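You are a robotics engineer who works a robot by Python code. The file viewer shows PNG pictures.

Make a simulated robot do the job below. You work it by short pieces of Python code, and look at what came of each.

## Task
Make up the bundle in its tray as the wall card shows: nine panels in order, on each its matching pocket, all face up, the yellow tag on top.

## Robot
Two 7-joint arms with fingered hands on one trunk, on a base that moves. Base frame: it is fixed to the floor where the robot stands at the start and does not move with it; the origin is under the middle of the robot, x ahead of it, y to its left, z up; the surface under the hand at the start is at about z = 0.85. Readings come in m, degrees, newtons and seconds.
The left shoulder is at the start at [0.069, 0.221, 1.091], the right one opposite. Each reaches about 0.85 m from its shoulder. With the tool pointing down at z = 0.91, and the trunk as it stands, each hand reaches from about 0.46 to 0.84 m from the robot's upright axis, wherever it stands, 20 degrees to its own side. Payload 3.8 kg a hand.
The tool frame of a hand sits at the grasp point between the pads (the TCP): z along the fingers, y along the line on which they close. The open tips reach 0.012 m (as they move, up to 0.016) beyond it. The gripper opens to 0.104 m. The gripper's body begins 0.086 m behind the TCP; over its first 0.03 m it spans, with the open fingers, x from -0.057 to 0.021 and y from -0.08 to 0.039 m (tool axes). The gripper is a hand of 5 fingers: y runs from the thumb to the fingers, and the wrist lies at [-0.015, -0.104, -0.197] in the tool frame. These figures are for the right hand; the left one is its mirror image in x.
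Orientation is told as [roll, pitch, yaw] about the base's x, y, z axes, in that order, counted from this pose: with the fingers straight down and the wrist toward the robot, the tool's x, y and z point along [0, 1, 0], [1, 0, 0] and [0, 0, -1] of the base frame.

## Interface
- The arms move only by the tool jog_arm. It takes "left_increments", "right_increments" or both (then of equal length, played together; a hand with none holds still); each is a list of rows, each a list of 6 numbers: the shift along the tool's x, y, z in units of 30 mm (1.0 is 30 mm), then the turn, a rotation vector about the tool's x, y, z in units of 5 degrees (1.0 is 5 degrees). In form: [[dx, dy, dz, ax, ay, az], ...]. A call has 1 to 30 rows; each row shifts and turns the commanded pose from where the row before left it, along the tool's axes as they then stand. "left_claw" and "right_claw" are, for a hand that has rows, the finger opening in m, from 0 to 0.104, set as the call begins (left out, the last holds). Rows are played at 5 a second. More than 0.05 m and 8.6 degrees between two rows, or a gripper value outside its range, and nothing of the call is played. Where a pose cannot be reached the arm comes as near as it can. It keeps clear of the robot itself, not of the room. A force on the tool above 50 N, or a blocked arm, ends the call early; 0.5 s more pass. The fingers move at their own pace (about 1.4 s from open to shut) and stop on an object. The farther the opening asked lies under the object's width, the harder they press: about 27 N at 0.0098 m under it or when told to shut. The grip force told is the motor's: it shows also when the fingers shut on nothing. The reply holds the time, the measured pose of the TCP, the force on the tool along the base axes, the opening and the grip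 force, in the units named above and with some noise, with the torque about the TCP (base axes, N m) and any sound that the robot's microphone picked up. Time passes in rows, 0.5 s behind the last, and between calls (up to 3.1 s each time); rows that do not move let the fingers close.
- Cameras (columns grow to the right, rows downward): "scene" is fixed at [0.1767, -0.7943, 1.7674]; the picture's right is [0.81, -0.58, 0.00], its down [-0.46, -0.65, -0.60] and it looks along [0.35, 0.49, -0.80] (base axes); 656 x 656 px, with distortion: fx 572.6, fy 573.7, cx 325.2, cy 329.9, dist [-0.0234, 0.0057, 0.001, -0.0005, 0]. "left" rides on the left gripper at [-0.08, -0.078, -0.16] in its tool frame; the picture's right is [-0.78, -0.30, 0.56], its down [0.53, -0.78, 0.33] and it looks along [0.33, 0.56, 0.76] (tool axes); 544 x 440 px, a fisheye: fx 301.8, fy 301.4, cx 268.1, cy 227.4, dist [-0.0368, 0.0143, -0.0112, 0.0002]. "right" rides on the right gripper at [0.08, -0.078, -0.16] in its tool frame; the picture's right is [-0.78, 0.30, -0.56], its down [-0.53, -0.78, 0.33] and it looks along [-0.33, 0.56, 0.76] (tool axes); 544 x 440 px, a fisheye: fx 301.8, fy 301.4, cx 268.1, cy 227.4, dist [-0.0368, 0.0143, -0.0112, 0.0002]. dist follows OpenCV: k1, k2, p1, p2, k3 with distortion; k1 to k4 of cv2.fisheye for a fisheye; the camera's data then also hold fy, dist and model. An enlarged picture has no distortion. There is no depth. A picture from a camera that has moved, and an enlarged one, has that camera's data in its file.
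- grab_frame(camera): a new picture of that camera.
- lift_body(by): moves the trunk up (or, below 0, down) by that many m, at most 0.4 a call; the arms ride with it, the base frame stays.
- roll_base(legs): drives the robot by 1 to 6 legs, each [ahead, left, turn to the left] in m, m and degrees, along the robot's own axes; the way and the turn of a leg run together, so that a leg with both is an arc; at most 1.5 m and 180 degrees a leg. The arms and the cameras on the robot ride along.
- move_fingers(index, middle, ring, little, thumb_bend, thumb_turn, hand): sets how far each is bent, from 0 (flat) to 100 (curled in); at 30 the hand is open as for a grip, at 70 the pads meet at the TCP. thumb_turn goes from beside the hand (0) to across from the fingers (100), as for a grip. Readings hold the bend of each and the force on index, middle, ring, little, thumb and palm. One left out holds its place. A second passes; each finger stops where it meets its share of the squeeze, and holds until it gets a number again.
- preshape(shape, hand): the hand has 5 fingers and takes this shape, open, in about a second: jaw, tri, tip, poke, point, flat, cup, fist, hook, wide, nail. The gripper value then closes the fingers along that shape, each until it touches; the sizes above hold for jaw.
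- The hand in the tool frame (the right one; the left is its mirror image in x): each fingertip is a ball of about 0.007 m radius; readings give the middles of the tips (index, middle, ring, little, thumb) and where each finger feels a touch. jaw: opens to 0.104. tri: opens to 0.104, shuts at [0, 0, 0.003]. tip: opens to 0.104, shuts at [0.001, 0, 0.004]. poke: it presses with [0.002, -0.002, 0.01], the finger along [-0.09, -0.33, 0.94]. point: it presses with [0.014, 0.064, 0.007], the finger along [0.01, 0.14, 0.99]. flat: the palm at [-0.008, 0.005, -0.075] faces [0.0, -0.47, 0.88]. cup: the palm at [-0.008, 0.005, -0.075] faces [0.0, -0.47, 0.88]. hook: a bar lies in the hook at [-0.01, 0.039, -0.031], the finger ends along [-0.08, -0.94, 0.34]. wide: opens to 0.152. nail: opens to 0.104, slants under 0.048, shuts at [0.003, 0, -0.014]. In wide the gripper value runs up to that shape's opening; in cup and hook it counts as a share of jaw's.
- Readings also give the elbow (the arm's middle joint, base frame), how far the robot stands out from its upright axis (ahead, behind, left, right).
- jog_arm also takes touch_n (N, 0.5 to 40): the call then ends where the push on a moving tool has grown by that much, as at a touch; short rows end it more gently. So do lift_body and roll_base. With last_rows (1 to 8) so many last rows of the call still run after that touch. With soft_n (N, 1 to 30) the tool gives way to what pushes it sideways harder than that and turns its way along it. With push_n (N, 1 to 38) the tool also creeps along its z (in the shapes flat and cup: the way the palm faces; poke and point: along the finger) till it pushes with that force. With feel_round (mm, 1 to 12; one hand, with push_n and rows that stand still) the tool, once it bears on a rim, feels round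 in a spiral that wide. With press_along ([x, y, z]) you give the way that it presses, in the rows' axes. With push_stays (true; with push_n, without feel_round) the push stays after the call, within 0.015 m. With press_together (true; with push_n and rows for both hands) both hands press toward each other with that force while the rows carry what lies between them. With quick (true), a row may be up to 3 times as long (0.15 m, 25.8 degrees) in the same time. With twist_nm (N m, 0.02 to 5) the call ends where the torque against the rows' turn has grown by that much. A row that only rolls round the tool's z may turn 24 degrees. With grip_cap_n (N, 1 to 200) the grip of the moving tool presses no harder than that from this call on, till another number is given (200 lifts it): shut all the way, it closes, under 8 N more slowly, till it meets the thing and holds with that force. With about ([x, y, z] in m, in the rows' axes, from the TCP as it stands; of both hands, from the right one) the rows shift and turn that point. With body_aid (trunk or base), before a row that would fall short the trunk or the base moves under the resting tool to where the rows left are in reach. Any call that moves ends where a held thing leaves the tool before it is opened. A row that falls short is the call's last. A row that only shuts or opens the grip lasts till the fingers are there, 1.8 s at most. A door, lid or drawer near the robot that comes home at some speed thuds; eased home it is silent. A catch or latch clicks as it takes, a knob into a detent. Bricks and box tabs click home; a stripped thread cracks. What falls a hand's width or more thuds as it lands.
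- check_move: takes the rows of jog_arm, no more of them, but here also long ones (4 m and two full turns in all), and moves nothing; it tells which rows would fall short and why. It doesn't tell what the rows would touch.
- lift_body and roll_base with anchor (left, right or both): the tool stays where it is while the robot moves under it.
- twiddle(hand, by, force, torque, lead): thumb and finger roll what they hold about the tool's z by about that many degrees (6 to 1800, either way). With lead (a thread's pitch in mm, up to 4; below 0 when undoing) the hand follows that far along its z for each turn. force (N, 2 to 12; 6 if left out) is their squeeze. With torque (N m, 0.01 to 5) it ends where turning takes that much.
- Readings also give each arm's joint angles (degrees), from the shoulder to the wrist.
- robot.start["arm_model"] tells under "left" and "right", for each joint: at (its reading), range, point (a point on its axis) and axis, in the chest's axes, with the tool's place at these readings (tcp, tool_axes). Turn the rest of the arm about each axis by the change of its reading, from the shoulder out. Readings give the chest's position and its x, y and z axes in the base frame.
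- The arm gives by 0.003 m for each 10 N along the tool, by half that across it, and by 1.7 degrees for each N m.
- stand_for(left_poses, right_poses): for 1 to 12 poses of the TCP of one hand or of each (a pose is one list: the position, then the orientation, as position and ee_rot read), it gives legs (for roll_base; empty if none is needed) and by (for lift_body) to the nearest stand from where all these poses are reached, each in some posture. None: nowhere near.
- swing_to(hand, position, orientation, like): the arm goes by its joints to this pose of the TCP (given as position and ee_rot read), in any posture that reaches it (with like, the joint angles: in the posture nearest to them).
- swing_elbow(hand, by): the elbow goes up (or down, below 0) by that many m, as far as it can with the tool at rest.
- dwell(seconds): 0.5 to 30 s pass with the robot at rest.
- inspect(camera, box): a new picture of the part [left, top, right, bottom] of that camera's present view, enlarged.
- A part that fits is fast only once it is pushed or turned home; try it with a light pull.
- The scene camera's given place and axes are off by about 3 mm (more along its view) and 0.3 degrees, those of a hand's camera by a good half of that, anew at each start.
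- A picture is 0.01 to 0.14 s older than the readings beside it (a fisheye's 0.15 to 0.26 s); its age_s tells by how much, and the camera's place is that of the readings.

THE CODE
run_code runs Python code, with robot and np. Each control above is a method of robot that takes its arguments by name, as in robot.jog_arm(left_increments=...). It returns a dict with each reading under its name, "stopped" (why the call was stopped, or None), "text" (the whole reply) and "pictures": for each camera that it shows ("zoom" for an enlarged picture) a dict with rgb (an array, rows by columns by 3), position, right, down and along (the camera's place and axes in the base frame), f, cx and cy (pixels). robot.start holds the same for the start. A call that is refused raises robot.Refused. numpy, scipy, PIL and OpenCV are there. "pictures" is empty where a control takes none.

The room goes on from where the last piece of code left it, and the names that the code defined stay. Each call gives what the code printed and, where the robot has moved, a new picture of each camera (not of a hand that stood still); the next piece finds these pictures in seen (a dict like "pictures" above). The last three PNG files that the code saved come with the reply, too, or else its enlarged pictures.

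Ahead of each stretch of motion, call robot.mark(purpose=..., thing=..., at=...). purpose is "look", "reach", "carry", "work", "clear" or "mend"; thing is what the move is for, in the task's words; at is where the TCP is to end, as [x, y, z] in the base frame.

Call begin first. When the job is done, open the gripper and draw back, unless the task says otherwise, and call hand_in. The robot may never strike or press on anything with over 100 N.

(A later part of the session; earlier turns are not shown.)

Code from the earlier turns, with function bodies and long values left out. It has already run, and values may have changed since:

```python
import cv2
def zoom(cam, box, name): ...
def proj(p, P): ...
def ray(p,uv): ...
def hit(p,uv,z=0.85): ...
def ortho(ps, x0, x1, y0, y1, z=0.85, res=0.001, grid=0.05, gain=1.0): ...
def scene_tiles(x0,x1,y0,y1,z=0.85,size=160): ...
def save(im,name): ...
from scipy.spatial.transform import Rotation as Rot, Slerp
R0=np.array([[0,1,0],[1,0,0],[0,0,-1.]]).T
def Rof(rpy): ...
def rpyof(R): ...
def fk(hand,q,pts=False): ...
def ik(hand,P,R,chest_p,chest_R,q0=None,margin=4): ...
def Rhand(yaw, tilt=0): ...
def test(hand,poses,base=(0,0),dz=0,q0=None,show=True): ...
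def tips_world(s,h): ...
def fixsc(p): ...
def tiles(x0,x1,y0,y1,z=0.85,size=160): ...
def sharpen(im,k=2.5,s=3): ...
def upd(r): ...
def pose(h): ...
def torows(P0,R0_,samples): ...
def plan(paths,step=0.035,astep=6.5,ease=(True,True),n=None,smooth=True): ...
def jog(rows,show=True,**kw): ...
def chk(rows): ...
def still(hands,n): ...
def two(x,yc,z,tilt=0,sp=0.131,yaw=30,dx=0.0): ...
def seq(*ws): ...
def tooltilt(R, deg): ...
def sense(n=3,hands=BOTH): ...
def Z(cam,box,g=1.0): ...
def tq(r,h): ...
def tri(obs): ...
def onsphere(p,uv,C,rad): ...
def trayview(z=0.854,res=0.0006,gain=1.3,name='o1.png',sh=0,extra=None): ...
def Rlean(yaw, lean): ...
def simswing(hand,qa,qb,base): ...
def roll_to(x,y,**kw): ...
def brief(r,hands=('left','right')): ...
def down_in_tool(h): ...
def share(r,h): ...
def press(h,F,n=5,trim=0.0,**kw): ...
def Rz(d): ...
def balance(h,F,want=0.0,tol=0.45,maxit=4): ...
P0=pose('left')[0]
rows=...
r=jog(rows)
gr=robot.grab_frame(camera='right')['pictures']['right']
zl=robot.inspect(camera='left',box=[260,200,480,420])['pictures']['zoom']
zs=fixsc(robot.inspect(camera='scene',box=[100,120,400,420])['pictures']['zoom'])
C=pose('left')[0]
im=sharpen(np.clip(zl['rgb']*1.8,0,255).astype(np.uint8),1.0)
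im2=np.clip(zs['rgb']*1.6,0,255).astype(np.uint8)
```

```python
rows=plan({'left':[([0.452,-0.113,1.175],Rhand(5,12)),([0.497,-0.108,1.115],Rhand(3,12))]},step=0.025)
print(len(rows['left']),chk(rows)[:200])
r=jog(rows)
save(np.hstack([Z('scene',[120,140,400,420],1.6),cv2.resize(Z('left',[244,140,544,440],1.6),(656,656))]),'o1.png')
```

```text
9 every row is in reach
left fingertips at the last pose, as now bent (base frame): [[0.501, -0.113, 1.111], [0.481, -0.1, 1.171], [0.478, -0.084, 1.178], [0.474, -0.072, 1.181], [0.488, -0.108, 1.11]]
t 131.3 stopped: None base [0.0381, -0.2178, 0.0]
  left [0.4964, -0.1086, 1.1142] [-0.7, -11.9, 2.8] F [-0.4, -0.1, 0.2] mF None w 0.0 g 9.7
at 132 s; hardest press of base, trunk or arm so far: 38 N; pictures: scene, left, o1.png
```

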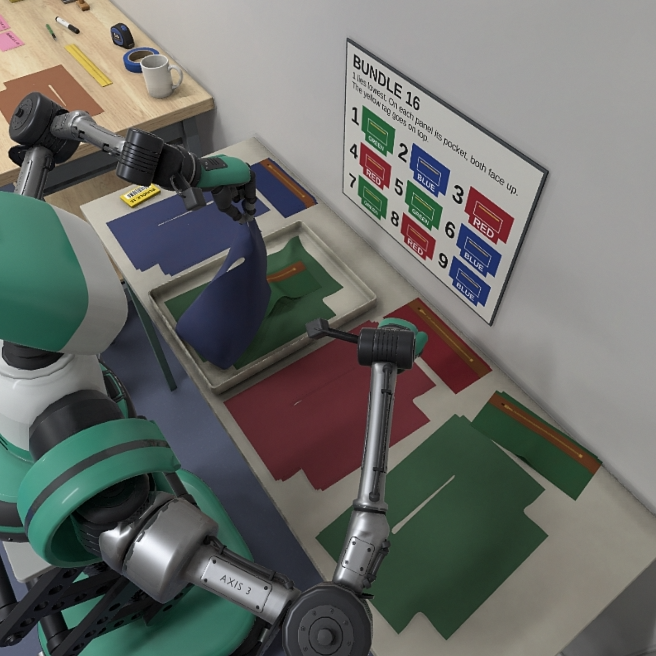

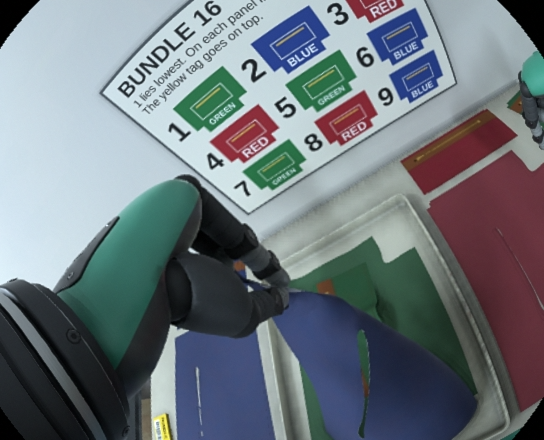

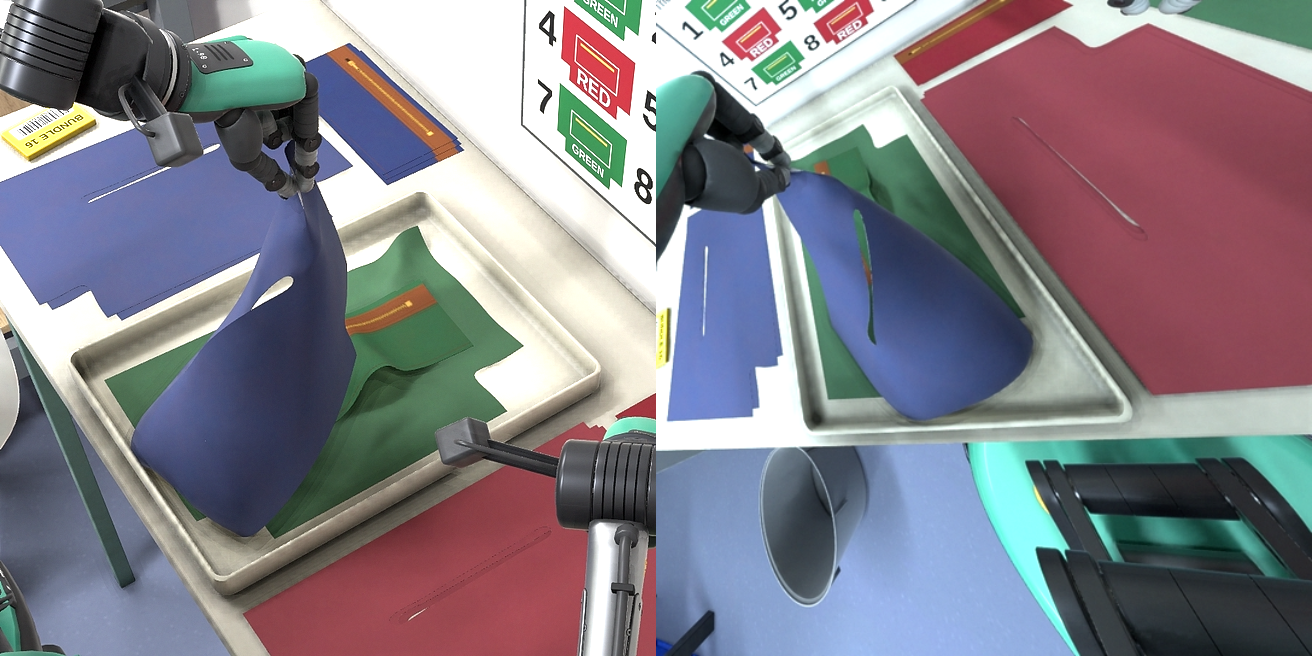

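```python
robot.mark(purpose='mend',thing='blue panel 2',at=[0.47,-0.06,1.23])
RRg=Rot.from_euler('x',45,degrees=True).as_matrix()@Rhand(0)
print(RRg[:,2])
rows=plan({'left':[([0.46,-0.11,1.20],Rhand(-10,12)),([0.47,-0.06,1.235],Rhand(-70,5))],
           'right':[([0.53,-0.38,1.06],Rot.from_euler('x',20,degrees=True).as_matrix()@Rhand(20)),([0.49,-0.29,1.16],RRg)]},step=0.03)
print(len(rows['left']),chk(rows)[:300])
r=jog(rows,right_claw=0.09)
save(np.hstack([Z('scene',[120,120,420,420],1.6),cv2.resize(Z('left',[244,100,544,400],1.6),(656,656))]),'o1.png')
```

```text
[ 0.          0.70710678 -0.70710678]
16 every row is in reach
left fingertips at the last pose, as now bent (base frame): [[0.467, -0.064, 1.231], [0.472, -0.054, 1.294], [0.486, -0.048, 1.303], [0.496, -0.042, 1.308], [0.469, -0.051, 1.232]]
right fingertips at the last pose, as now bent (base frame): [[0.498, -0.285, 1.158], [0.485, -0.
t 135.3 stopped: None base [0.0382, -0.2178, 0.0]
  left [0.4703, -0.0604, 1.2351] [4.8, -2.0, -70.0] F [0.3, -0.2, 0.1] mF None w 0.0 g 9.5
  right [0.489, -0.289, 1.1599] [44.7, 0.1, -0.3] F [-0.7, 0.0, -0.4] mF None w 0.0931 g 0.0
at 136 s; hardest press of base, trunk or arm so far: 38 N; pictures: scene, right, left, o1.png
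```

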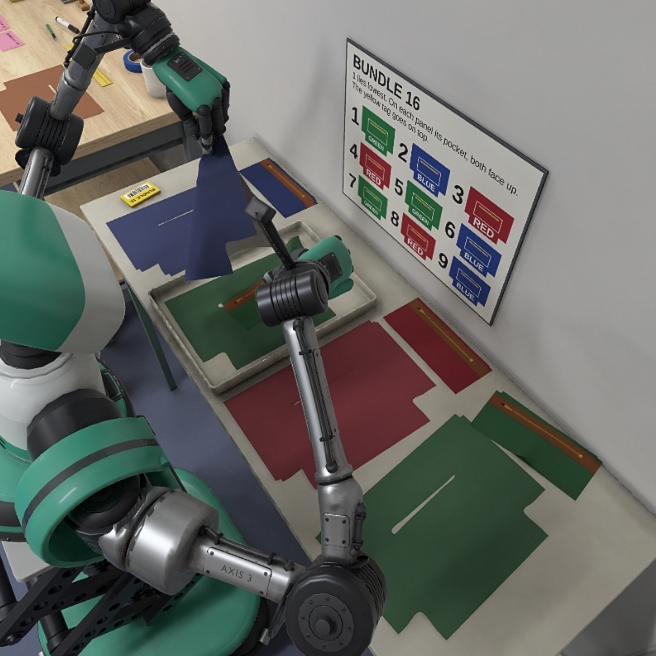

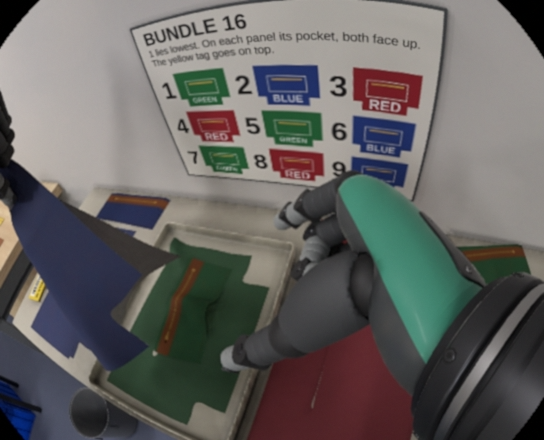

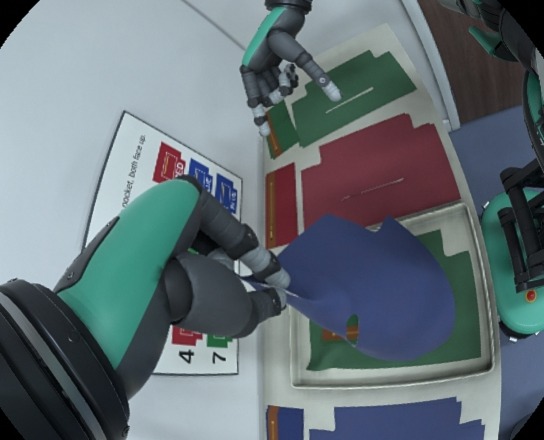

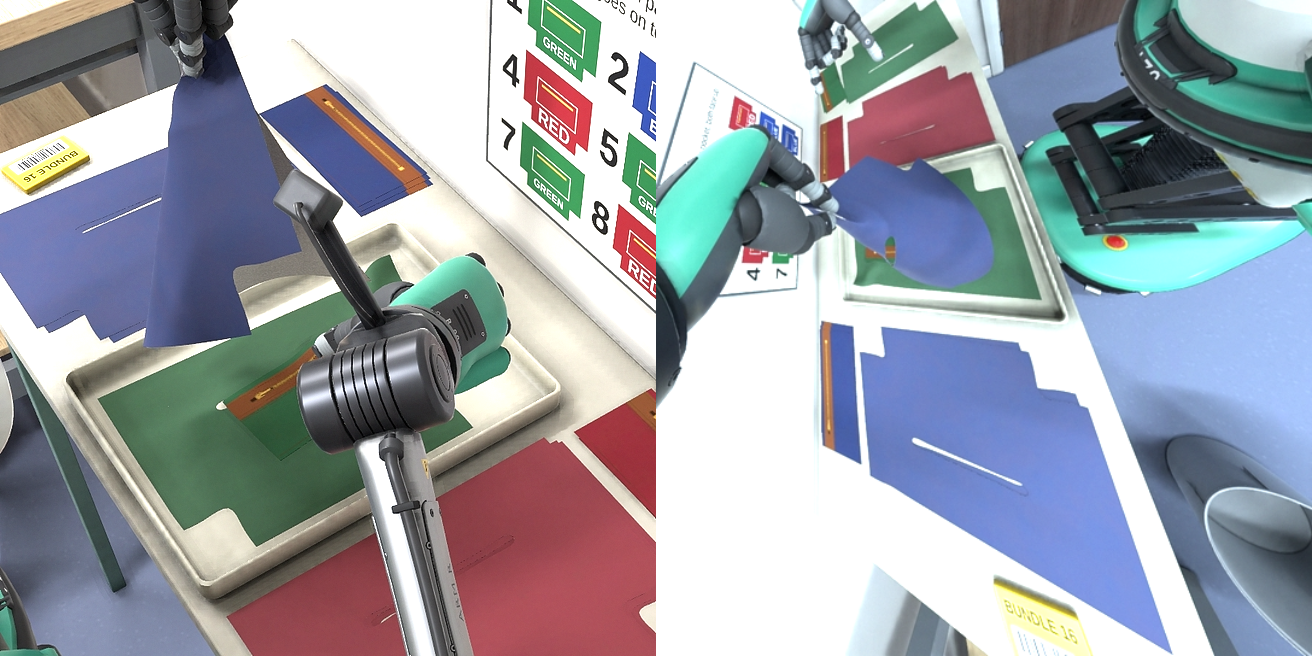

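```python
zr=robot.inspect(camera='right',box=[0,150,230,380])['pictures']['zoom']
zl=robot.inspect(camera='left',box=[260,180,470,390])['pictures']['zoom']
zs=fixsc(robot.inspect(camera='scene',box=[120,120,420,420])['pictures']['zoom'])
save(np.hstack([np.clip(zr['rgb']*1.8,0,255).astype(np.uint8),np.clip(zl['rgb']*1.5,0,255).astype(np.uint8)]),'o1.png')
C=pose('left')[0]
for n,a,b,c in (('D',(139,274),(327,213),(300,252)),('C',(148,344),(390,218),(249,334)),('notch',(112,313),(376,231),(233,268))):
    X,e=tri([(seen['right'],a),(seen['left'],b),(zs,c)]); print(n,np.round(X,3),np.round(X-C,3),round(e,4))
```

```text
D [ 0.486 -0.161  1.119] [ 0.016 -0.101 -0.116] 0.0005
C [ 0.433 -0.161  1.059] [-0.037 -0.101 -0.176] 0.0022
notch [ 0.442 -0.133  1.101] [-0.028 -0.072 -0.134] 0.0031
at 139 s; hardest press of base, trunk or arm so far: 38 N; pictures: o1.png
```

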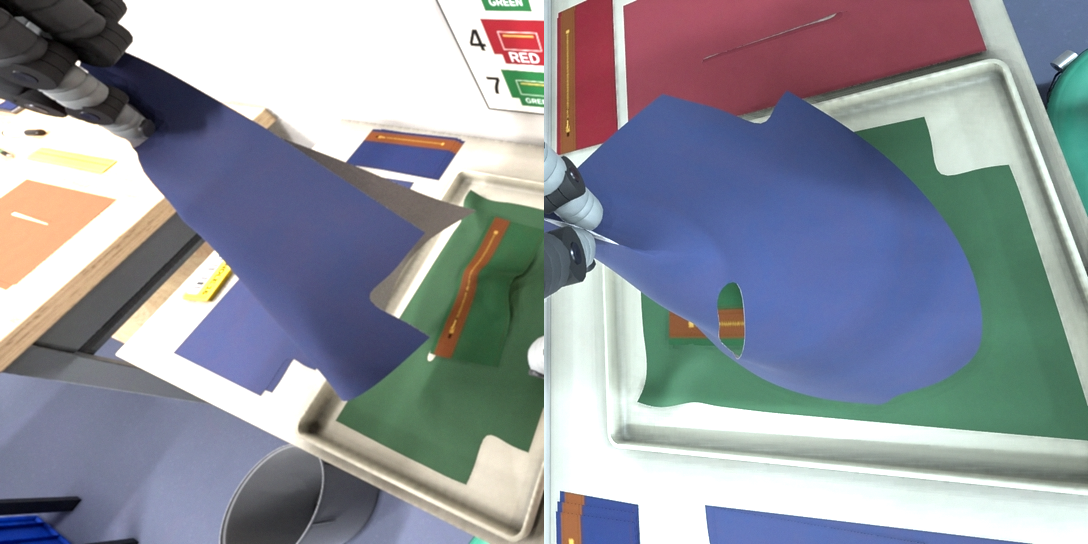

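```python
def frame(y,z):
    y=np.array(y,float); y/=np.linalg.norm(y); z=np.array(z,float); z-=y*(y@z); z/=np.linalg.norm(z)
    return np.stack([np.cross(y,z),y,z],1)
Rg=frame([0.9,0.33,-0.28],[-0.42,0.83,-0.37]); G=np.array([0.473,-0.135,1.131])
robot.mark(purpose='mend',thing='blue panel 2',at=[float(v) for v in G])
rows=plan({'right':[(G-0.06*Rg[:,2],Rg),(G,Rg)]},step=0.03)
print(chk(rows)[:400])
r=jog(rows,right_claw=0.06)
save(np.hstack([Z('right',[120,150,360,390],1.8),Z('left',[240,120,440,320],1.5)]),'o1.png')
```

```text
every row is in reach
right fingertips at the last pose, as now bent (base frame): [[0.518, -0.113, 1.116], [0.488, -0.178, 1.142], [0.487, -0.193, 1.132], [0.487, -0.203, 1.124], [0.423, -0.149, 1.145]]
t 141.2 stopped: None base [0.0382, -0.2178, 0.0]
  right [0.4733, -0.1353, 1.1316] [67.6, 16.1, 20.2] F [-0.4, -0.3, -0.3] mF None w 0.0608 g 0.2
at 141 s; hardest press of base, trunk or arm so far: 38 N; pictures: scene, right, o1.png
```

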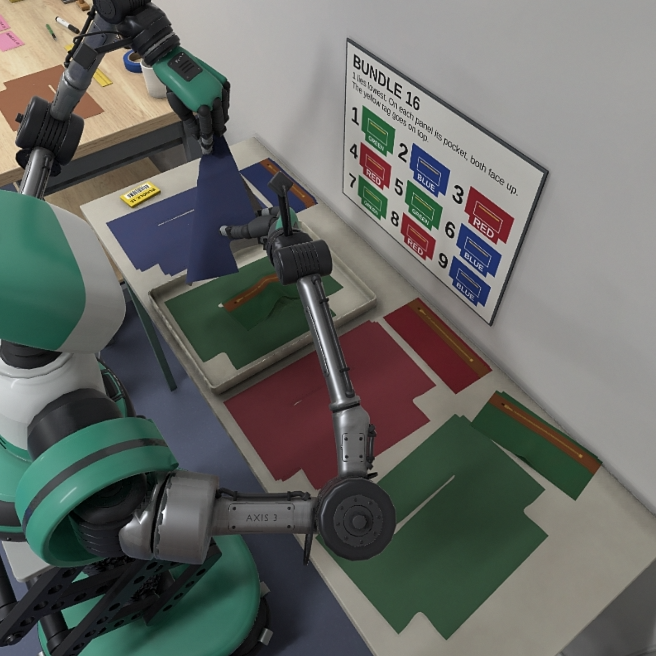

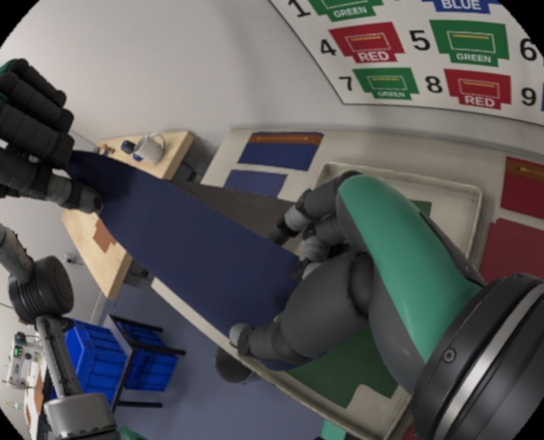

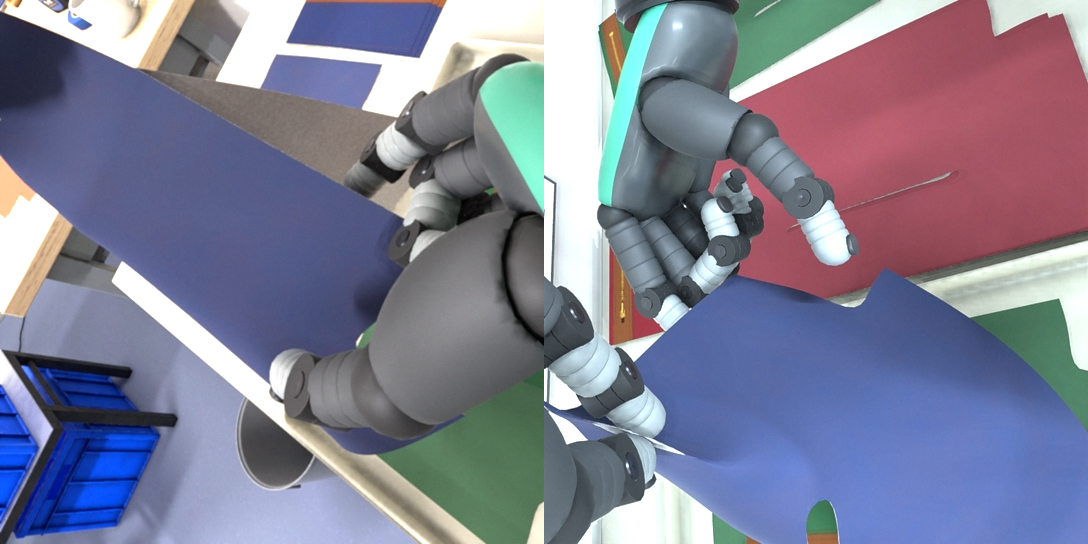

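```python
r=jog({'right':[[0,0,0.15,0,0,0]]+[[0]*6]*4},right_claw=0.0,grip_cap_n=10); share(r,'right')
def Rr(yaw,lean,tilt): return Rot.from_euler('y',-tilt,degrees=True).as_matrix()@Rz(yaw)@Rot.from_euler('x',lean,degrees=True).as_matrix()@R0
for x in (0.37,0.39):
    rows=plan({'left':[([0.445,-0.03,1.215],Rhand(-50,8)),([x+0.01,0.0,1.185],Rhand(-30,12)),([x,0.0,1.155],Rhand(-30,12))],
           'right':[([0.448,-0.147,1.17],Rr(22,42,3)),([x+0.012,-0.123,1.21],Rr(25,15,12)),([x+0.002,-0.123,1.18],Rr(25,15,12))]},step=0.03)
    print(chk(rows)[:400])
save(np.hstack([Z('right',[120,150,360,390],1.8),Z('left',[240,120,440,320],1.5)]),'o1.png')
```

```text
t 142.7 stopped: None base [0.0382, -0.2178, 0.0]
  right [0.4718, -0.132, 1.129] [67.6, 16.1, 20.2] F [0.3, 0.4, 0.1] mF [0.19, -0.05, 0.04] w 0.0195 g 0.0
     right Fz 0.1 tau 0.006 index-thumb 0.3 N  tilt 16.10  tips [0.0004, 0.0152, 0.0058] [-0.0002, -0.0222, 0.0025]
every row is in reach
left fingertips at the last pose, as now bent (base frame): [[0.37, -0.004, 1.151], [0.359, 0.01, 1.213], [0.364, 0.024, 1.222], [0.368, 0.036, 1.227], [0.365, 0.008, 1.151]]
right fingertips at the last pose, as now bent (base frame): [[0.384, -0.114, 1.178], [0.367, -0.142, 1.224], [0.371, -0.159, 1.229], [0.375, -0.172, 1.233], [0.352, -0.13, 1.174]]
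every row is in reach
left fingertips at the last pose, as now bent (base frame): [[0.39, -0.004, 1.151], [0.379, 0.01, 1.212], [0.384, 0.024, 1.222], [0.388, 0.035, 1.227], [0.385, 0.008, 1.151]]
right fingertips at the last pose, as now bent (base frame): [[0.401, -0.114, 1.178], [0.387, -0.142, 1.224], [0.39, -0.159, 1.229], [0.394, -0.171, 1.233], [0.373, -0.129, 1.174]]
at 143 s; hardest press of base, trunk or arm so far: 38 N; pictures: scene, right, o1.png
```

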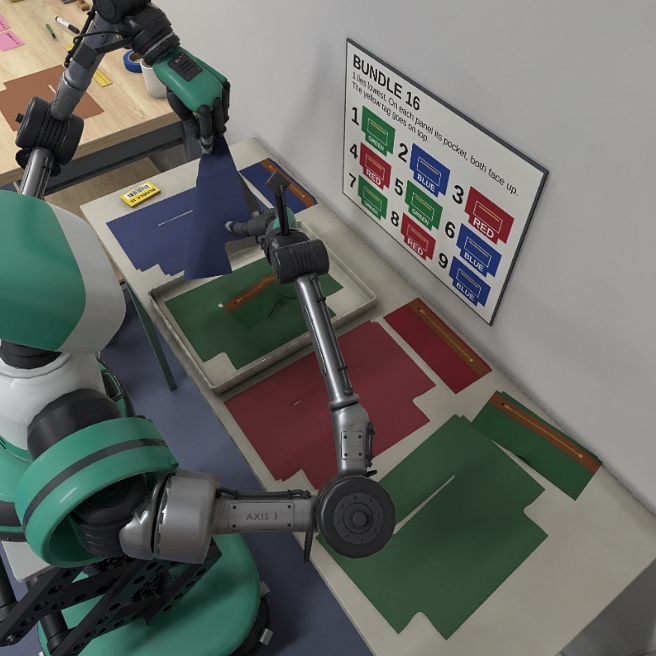

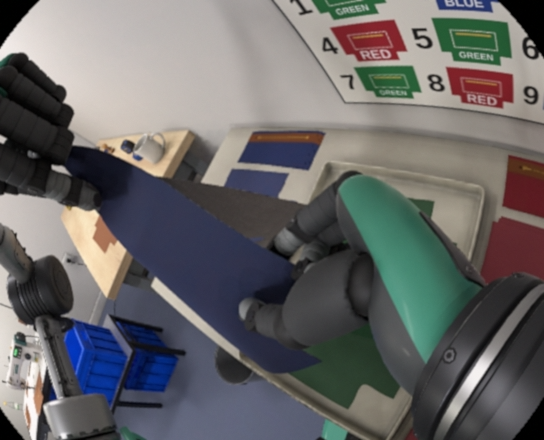

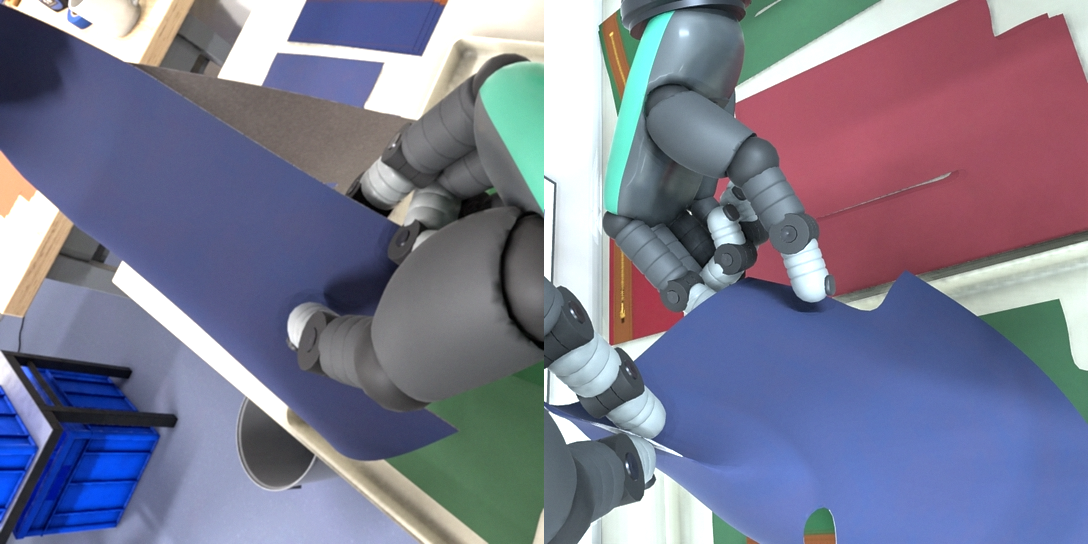

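```python
r=jog(still(['right'],2)); share(r,'right')
a=Z('right',[120,150,360,390],1.8)
rows=plan({'left':[([0.445,-0.035,1.22],Rhand(-50,8)),([0.385,0.0,1.195],Rhand(-30,12))],
           'right':[([0.447,-0.147,1.17],Rr(22,42,3)),([0.387,-0.122,1.22],Rr(25,15,12))]},step=0.025,astep=5.5)
r=jog(rows); share(r,'left'); share(r,'right')
save(np.hstack([a,cv2.resize(Z('scene',[100,120,400,420],1.6),(544,544))]),'o1.png')
```

```text
t 146.6 stopped: None base [0.0382, -0.2178, 0.0]
  right [0.4718, -0.1319, 1.129] [67.6, 16.1, 20.2] F [0.4, 0.4, 1.2] mF [0.03, -0.05, 0.09] w 0.0 g 9.8
     right Fz 1.2 tau 0.019 index-thumb 5.1 N  tilt 16.10  tips [0.0028, 0.0004, 0.003] [-0.002, -0.009, 0.0046]
t 150.0 stopped: None base [0.0382, -0.2178, 0.0]
  left [0.3854, -0.0016, 1.1973] [6.1, -10.5, -30.6] F [-0.7, -7.1, 2.5] mF None w 0.0 g 10.0
  right [0.3868, -0.1185, 1.2186] [9.6, -10.8, 25.5] F [0.6, 6.2, -2.2] mF None w 0.0 g 10.5
     left Fz 2.5 tau 0.083 index-thumb 14.8 N  tilt -10.50  tips [-0.0039, 0.0029, 0.0036] [0.005, -0.0094, 0.0027]
     right Fz -2.2 tau 0.054 index-thumb 10.4 N  tilt -10.80  tips [0.0022, 0.0009, 0.0032] [-0.0038, -0.008, 0.0041]
at 150 s; hardest press of base, trunk or arm so far: 38 N; pictures: scene, right, left, o1.png
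```

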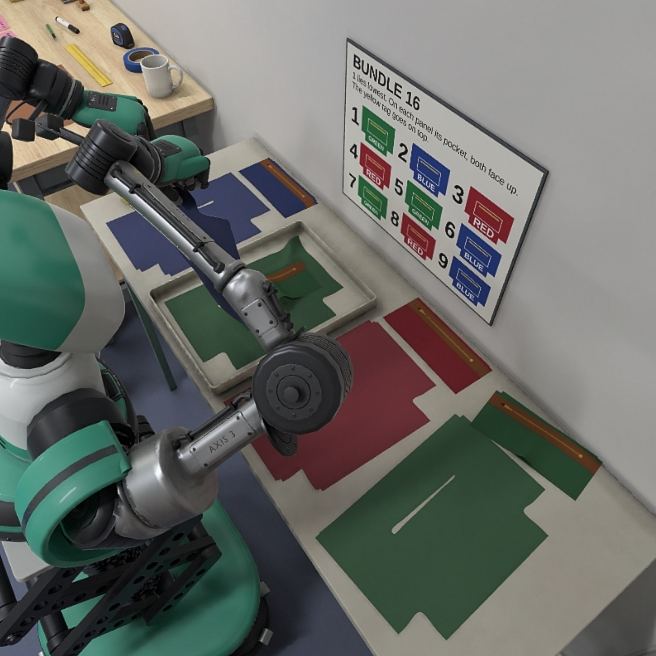

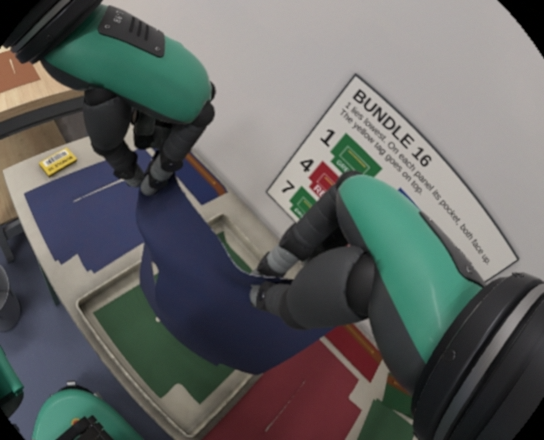

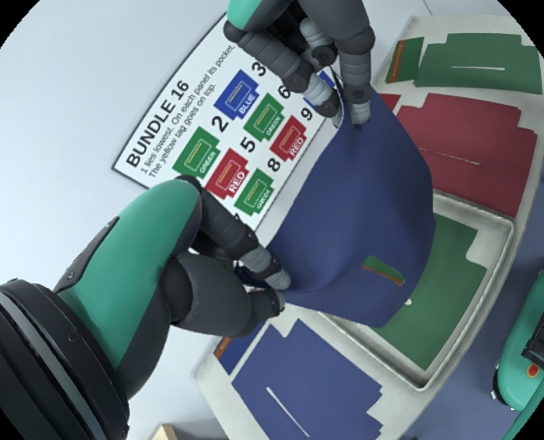

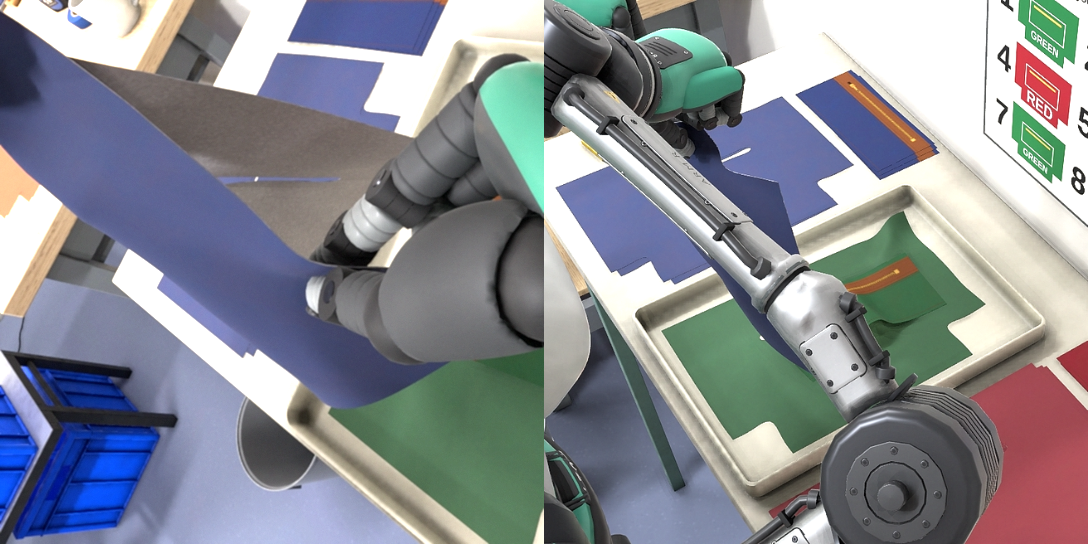

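```python
pl_,Rl_=pose('left'); pr_,Rr_=pose('right')
r=jog(plan({'left':[(pl_+[0,-0.005,0],Rl_)],'right':[(pr_+[0,0.006,-0.002],Rr_)]},n=2)); share(r,'left'); share(r,'right')
zr=robot.inspect(camera='right',box=[100,160,360,420])['pictures']['zoom']
zl=robot.inspect(camera='left',box=[240,90,490,340])['pictures']['zoom']
save(np.hstack([sharpen(np.clip(zr['rgb']*2.0,0,255).astype(np.uint8),1),sharpen(np.clip(zl['rgb']*1.7,0,255).astype(np.uint8),1)]),'o1.png')
```

```text
t 151.4 stopped: None base [0.0382, -0.2178, 0.0]
  left [0.385, -0.0055, 1.195] [6.5, -10.1, -30.5] F [-0.4, -0.7, 0.4] mF None w 0.0 g 9.6
  right [0.386, -0.1141, 1.2181] [9.7, -10.8, 25.6] F [-0.3, 2.0, -0.9] mF None w 0.0 g 10.0
     left Fz 0.4 tau 0.005 index-thumb 1.1 N  tilt -10.10  tips [-0.0038, 0.0016, 0.0036] [0.005, -0.0094, 0.0027]
     right Fz -0.9 tau 0.044 index-thumb 9.2 N  tilt -10.80  tips [0.0022, 0.0009, 0.0032] [-0.0038, -0.008, 0.0041]
at 152 s; hardest press of base, trunk or arm so far: 38 N; pictures: scene, right, left, o1.png
```

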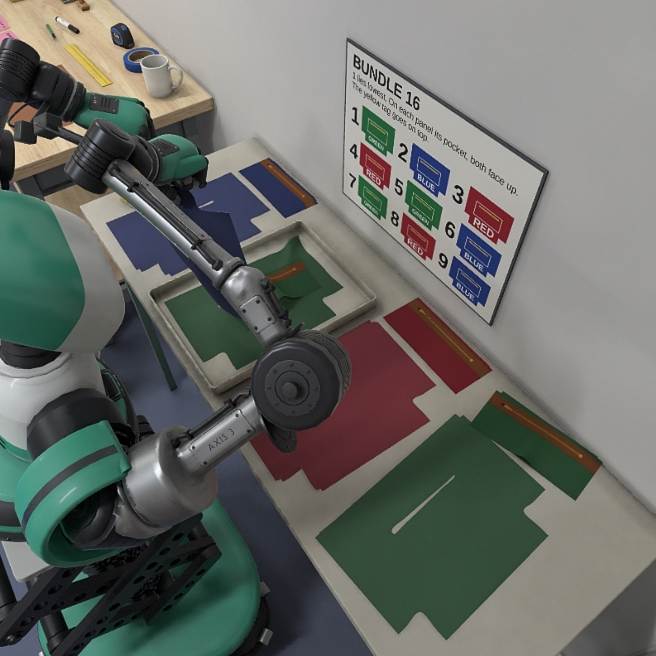

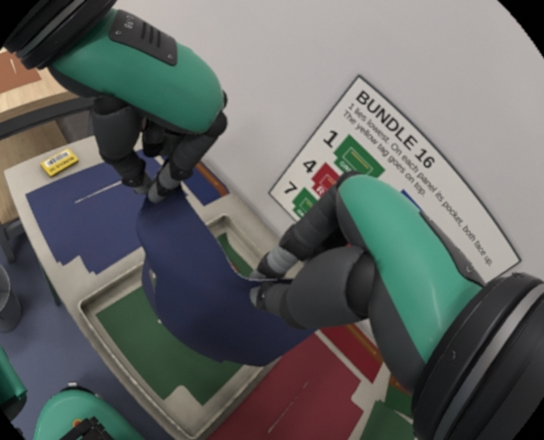

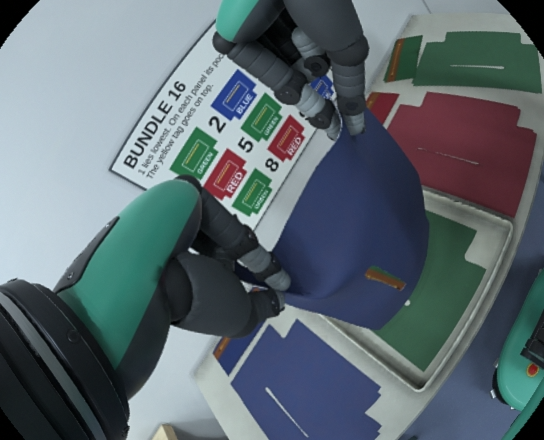

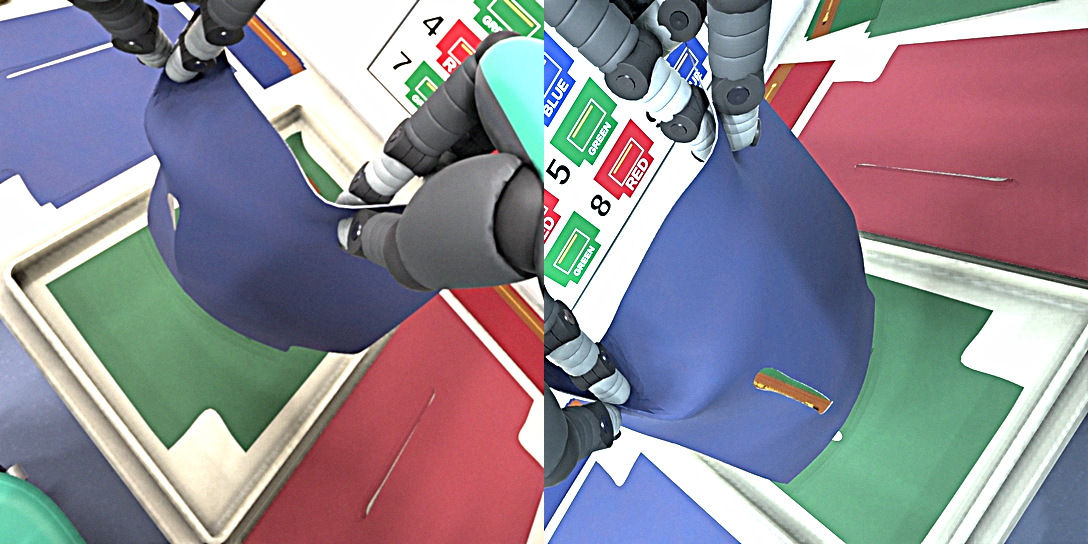

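```python
CL=pose('left')[0]; CRr=pose('right')[0]
print('nearleft from left cam',np.round(onsphere(zl,(243,483),CL,0.295),3))
for uv in ((172,283),(200,310),(240,332),(288,351),(330,352),(360,351)):
    print(uv,np.round(hit(zr,uv,0.905),3),np.round(hit(zr,uv,0.95),3))
for uv in ((243,483),(290,436),(322,380),(330,297),(316,232)):
    print(uv,np.round(hit(zl,uv,0.905),3),np.round(hit(zl,uv,0.95),3))
save(Z('scene',[150,170,330,350],2.0),'o1.png')
```

```text
nearleft from left cam [0.434 0.015 0.905]
(172, 283) [ 0.415 -0.047  0.905] [ 0.4   -0.053  0.95 ]
(200, 310) [ 0.418 -0.083  0.905] [ 0.404 -0.086  0.95 ]
(240, 332) [ 0.433 -0.123  0.905] [ 0.417 -0.122  0.95 ]
(288, 351) [ 0.455 -0.167  0.905] [ 0.437 -0.162  0.95 ]
(330, 352) [ 0.486 -0.198  0.905] [ 0.465 -0.19   0.95 ]
(360, 351) [ 0.511 -0.221  0.905] [ 0.487 -0.211  0.95 ]
(243, 483) [0.434 0.015 0.905] [0.414 0.01  0.95 ]
(290, 436) [ 0.421 -0.041  0.905] [ 0.403 -0.04   0.95 ]
(322, 380) [ 0.423 -0.095  0.905] [ 0.405 -0.089  0.95 ]
(330, 297) [ 0.454 -0.166  0.905] [ 0.432 -0.153  0.95 ]
(316, 232) [ 0.499 -0.224  0.905] [ 0.472 -0.204  0.95 ]
at 152 s; hardest press of base, trunk or arm so far: 38 N; pictures: o1.png
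```

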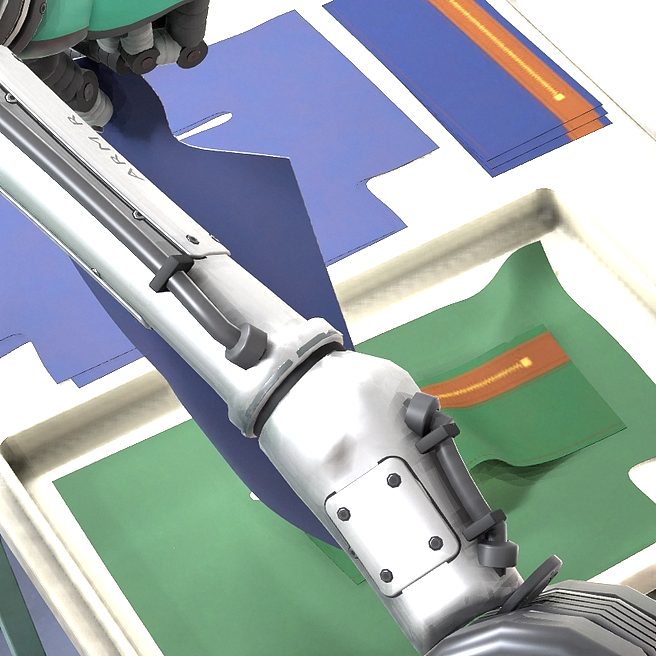

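```python
robot.mark(purpose='carry',thing='blue panel 2',at=[0.636,-0.003,0.88])
r=roll_to(-0.105,-0.218)
pl_,Rl_=pose('left'); pr_,Rr_=pose('right')
r=jog(plan({'left':[(pl_+[0,0,-0.05],Rl_)],'right':[(pr_+[0,0.001,-0.05],Rr_)]},n=4))
r=roll_to(0.038,-0.218)
zr=robot.inspect(camera='right',box=[40,160,320,440])['pictures']['zoom']
zl=robot.inspect(camera='left',box=[264,120,544,400])['pictures']['zoom']
save(np.hstack([np.clip(zr['rgb']*2.0,0,255).astype(np.uint8),np.clip(zl['rgb']*1.7,0,255).astype(np.uint8)]),'o1.png')
```

```text
t 153.2 stopped: None base [-0.1028, -0.2201, 0.3]
  left [0.2448, -0.0059, 1.1942] [6.0, -10.2, -30.6] F [0.0, -1.9, 0.7] mF None w 0.0 g 10.2
  right [0.2453, -0.1151, 1.2162] [9.8, -10.7, 25.5] F [0.8, 1.7, -0.7] mF None w 0.0 g 10.1
t 154.6 stopped: None base [-0.1029, -0.2201, 0.3]
  left [0.2409, -0.0074, 1.1455] [6.1, -10.4, -30.5] F [0.1, -1.1, -0.4] mF None w 0.0 g 9.6
  right [0.2429, -0.1145, 1.1687] [9.8, -10.8, 25.7] F [0.3, 1.4, -1.6] mF None w 0.0 g 10.2
t 156.8 stopped: None base [0.0417, -0.2149, 0.3]
  left [0.3849, -0.0052, 1.1459] [6.1, -10.3, -30.5] F [-0.9, -0.6, 1.0] mF None w 0.0 g 9.7
  right [0.388, -0.1106, 1.1653] [9.8, -10.7, 25.6] F [0.3, 1.0, -0.6] mF None w 0.0 g 10.1
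at 157 s; hardest press of base, trunk or arm so far: 38 N; pictures: scene, right, left, o1.png
```

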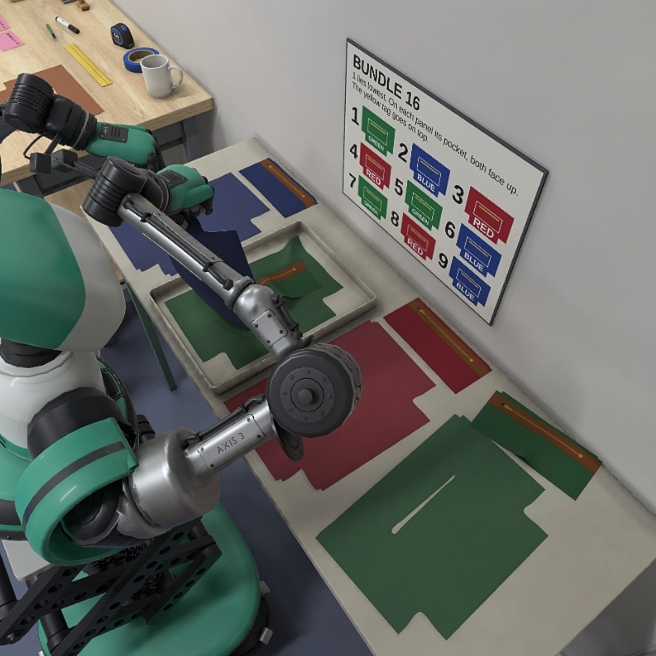

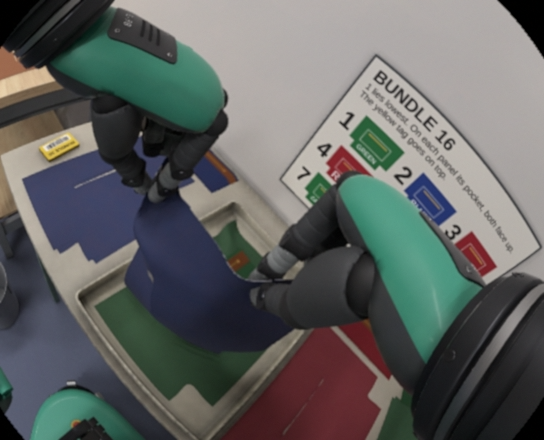

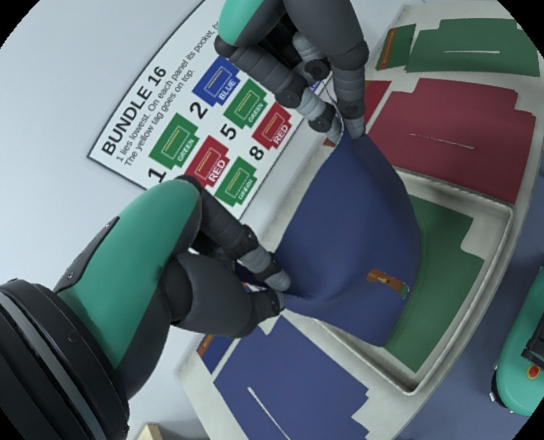

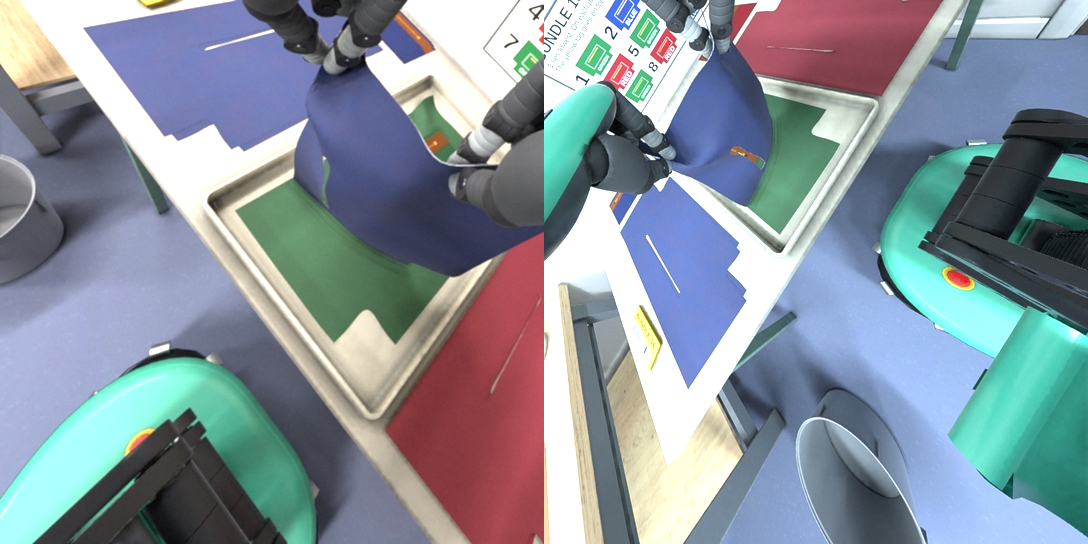

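```python
zr=robot.inspect(camera='right',box=[110,240,250,380])['pictures']['zoom']
zl=robot.inspect(camera='left',box=[320,210,460,350])['pictures']['zoom']
zs=fixsc(robot.inspect(camera='scene',box=[160,230,290,360])['pictures']['zoom'])
save(np.hstack([np.clip(zr['rgb']*2.4,0,255).astype(np.uint8),np.clip(zl['rgb']*1.9,0,255).astype(np.uint8)]),'o1.png')
save(np.clip(zs['rgb']*2.2,0,255).astype(np.uint8),'o2.png')
X,e=tri([(seen['right'],(128,279)),(seen['left'],(385,346))]); print(np.round(X,3),e)
```

```text
[0.402 0.026 0.895] 0.007391056565346903
at 158 s; hardest press of base, trunk or arm so far: 38 N; pictures: o1.png, o2.png
```

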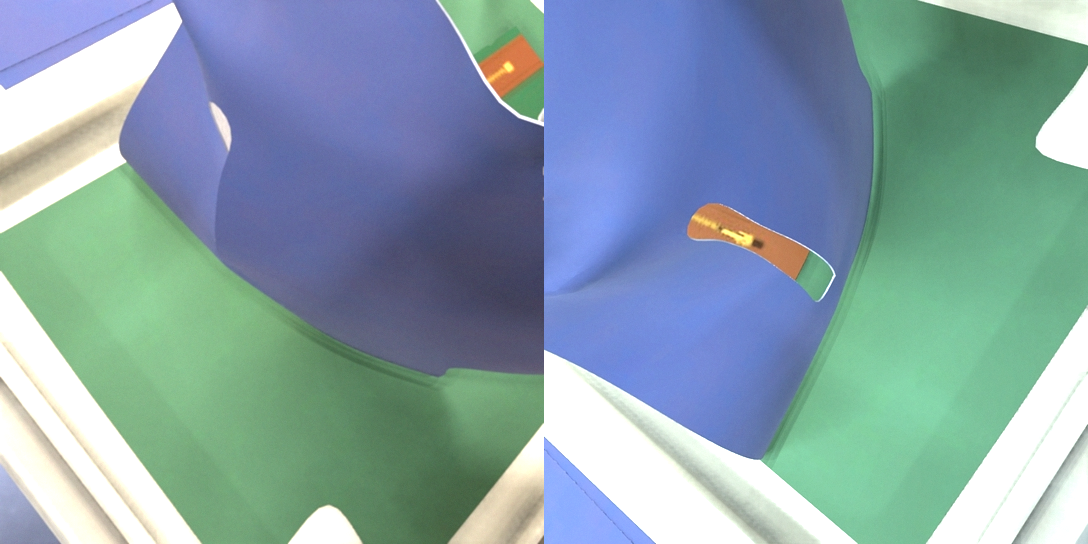

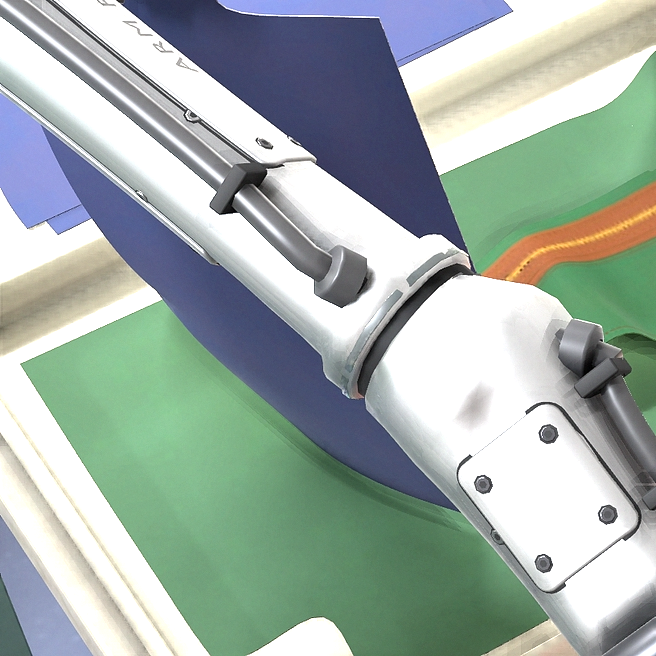

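```python
robot.mark(purpose='mend',thing='blue panel 2',at=[0.385,-0.005,1.04])
pl_,Rl_=pose('left'); pr_,Rr_=pose('right')
r=jog(plan({'left':[(pl_+[0,0,0.04],Rl_)],'right':[(pr_+[0,0.001,0.04],Rr_)]},n=3))
r=roll_to(-0.14,-0.218)
pl_,Rl_=pose('left'); pr_,Rr_=pose('right')
rows=plan({'left':[([pl_[0]+0.005,pl_[1],1.10],Rhand(-30,8)),([pl_[0]+0.06,-0.003,1.04],Rhand(-30,5))],
           'right':[([pl_[0]+0.007,pl_[1]-0.106,1.121],Rr(25,15,8)),([pl_[0]+0.064,-0.109,1.06],Rr(25,15,5))]},step=0.03)
print(chk(rows)[:300])
```

```text
t 159.2 stopped: None base [0.0414, -0.2149, 0.3]
  left [0.3843, -0.0064, 1.1866] [6.1, -10.3, -30.5] F [0.4, -0.5, 0.9] mF None w 0.0 g 9.7
  right [0.3863, -0.1116, 1.2071] [9.7, -10.7, 25.6] F [0.4, 1.1, -0.9] mF None w 0.0 g 9.5
t 161.4 stopped: None base [-0.139, -0.2193, 0.2]
  left [0.2022, -0.0096, 1.1857] [6.1, -10.3, -30.6] F [-0.8, -2.1, 0.2] mF None w 0.0 g 10.0
  right [0.2048, -0.1145, 1.2066] [9.7, -10.7, 25.5] F [0.5, 0.7, -0.3] mF None w 0.0 g 10.3
every row is in reach
left fingertips at the last pose, as now bent (base frame): [[0.26, -0.007, 1.037], [0.258, 0.006, 1.098], [0.264, 0.02, 1.107], [0.268, 0.032, 1.111], [0.256, 0.006, 1.037]]
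right fingertips at the last pose, as now bent (base frame): [[0.265, -0.106, 1.058], [0.268, -0.131, 1
at 162 s; hardest press of base, trunk or arm so far: 38 N; pictures: scene, right, left
```

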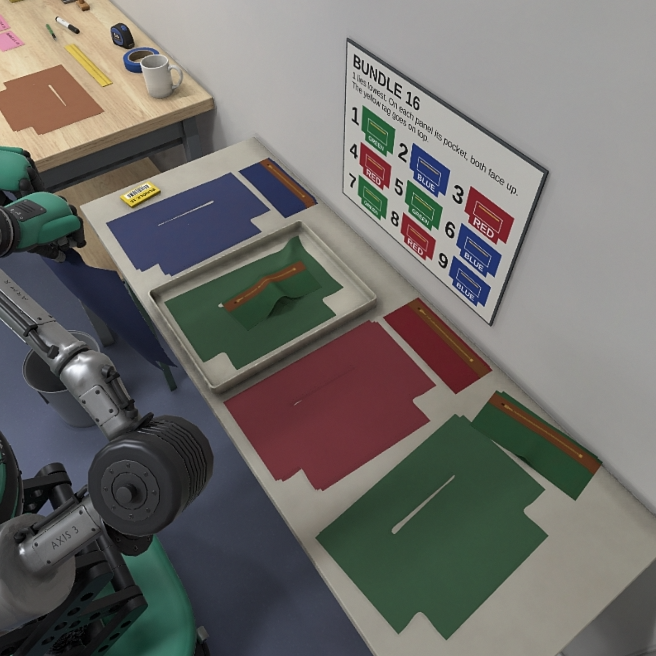

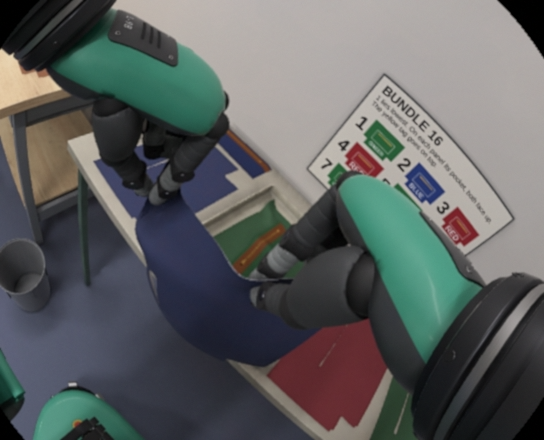

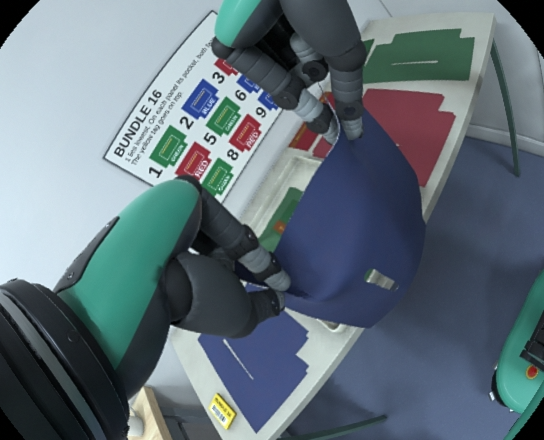

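```python
zs=fixsc(robot.inspect(camera='scene',box=[30,220,220,410])['pictures']['zoom'])
save(np.clip(zs['rgb']*2.2,0,255).astype(np.uint8),'o2.png')
for a,b,c in (((177,366),(225,360),(425,222)),((177,366),(262,366),(421,180))):
    X,e=tri([(fixsc(seen['scene']),a),(seen['right'],b),(seen['left'],c)]); print(np.round(X,3),e)
```

```text
[ 0.281 -0.167  0.902] 0.011727270907532693
[ 0.282 -0.207  0.964] 0.002797492968429624
at 163 s; hardest press of base, trunk or arm so far: 38 N; pictures: o2.png
```

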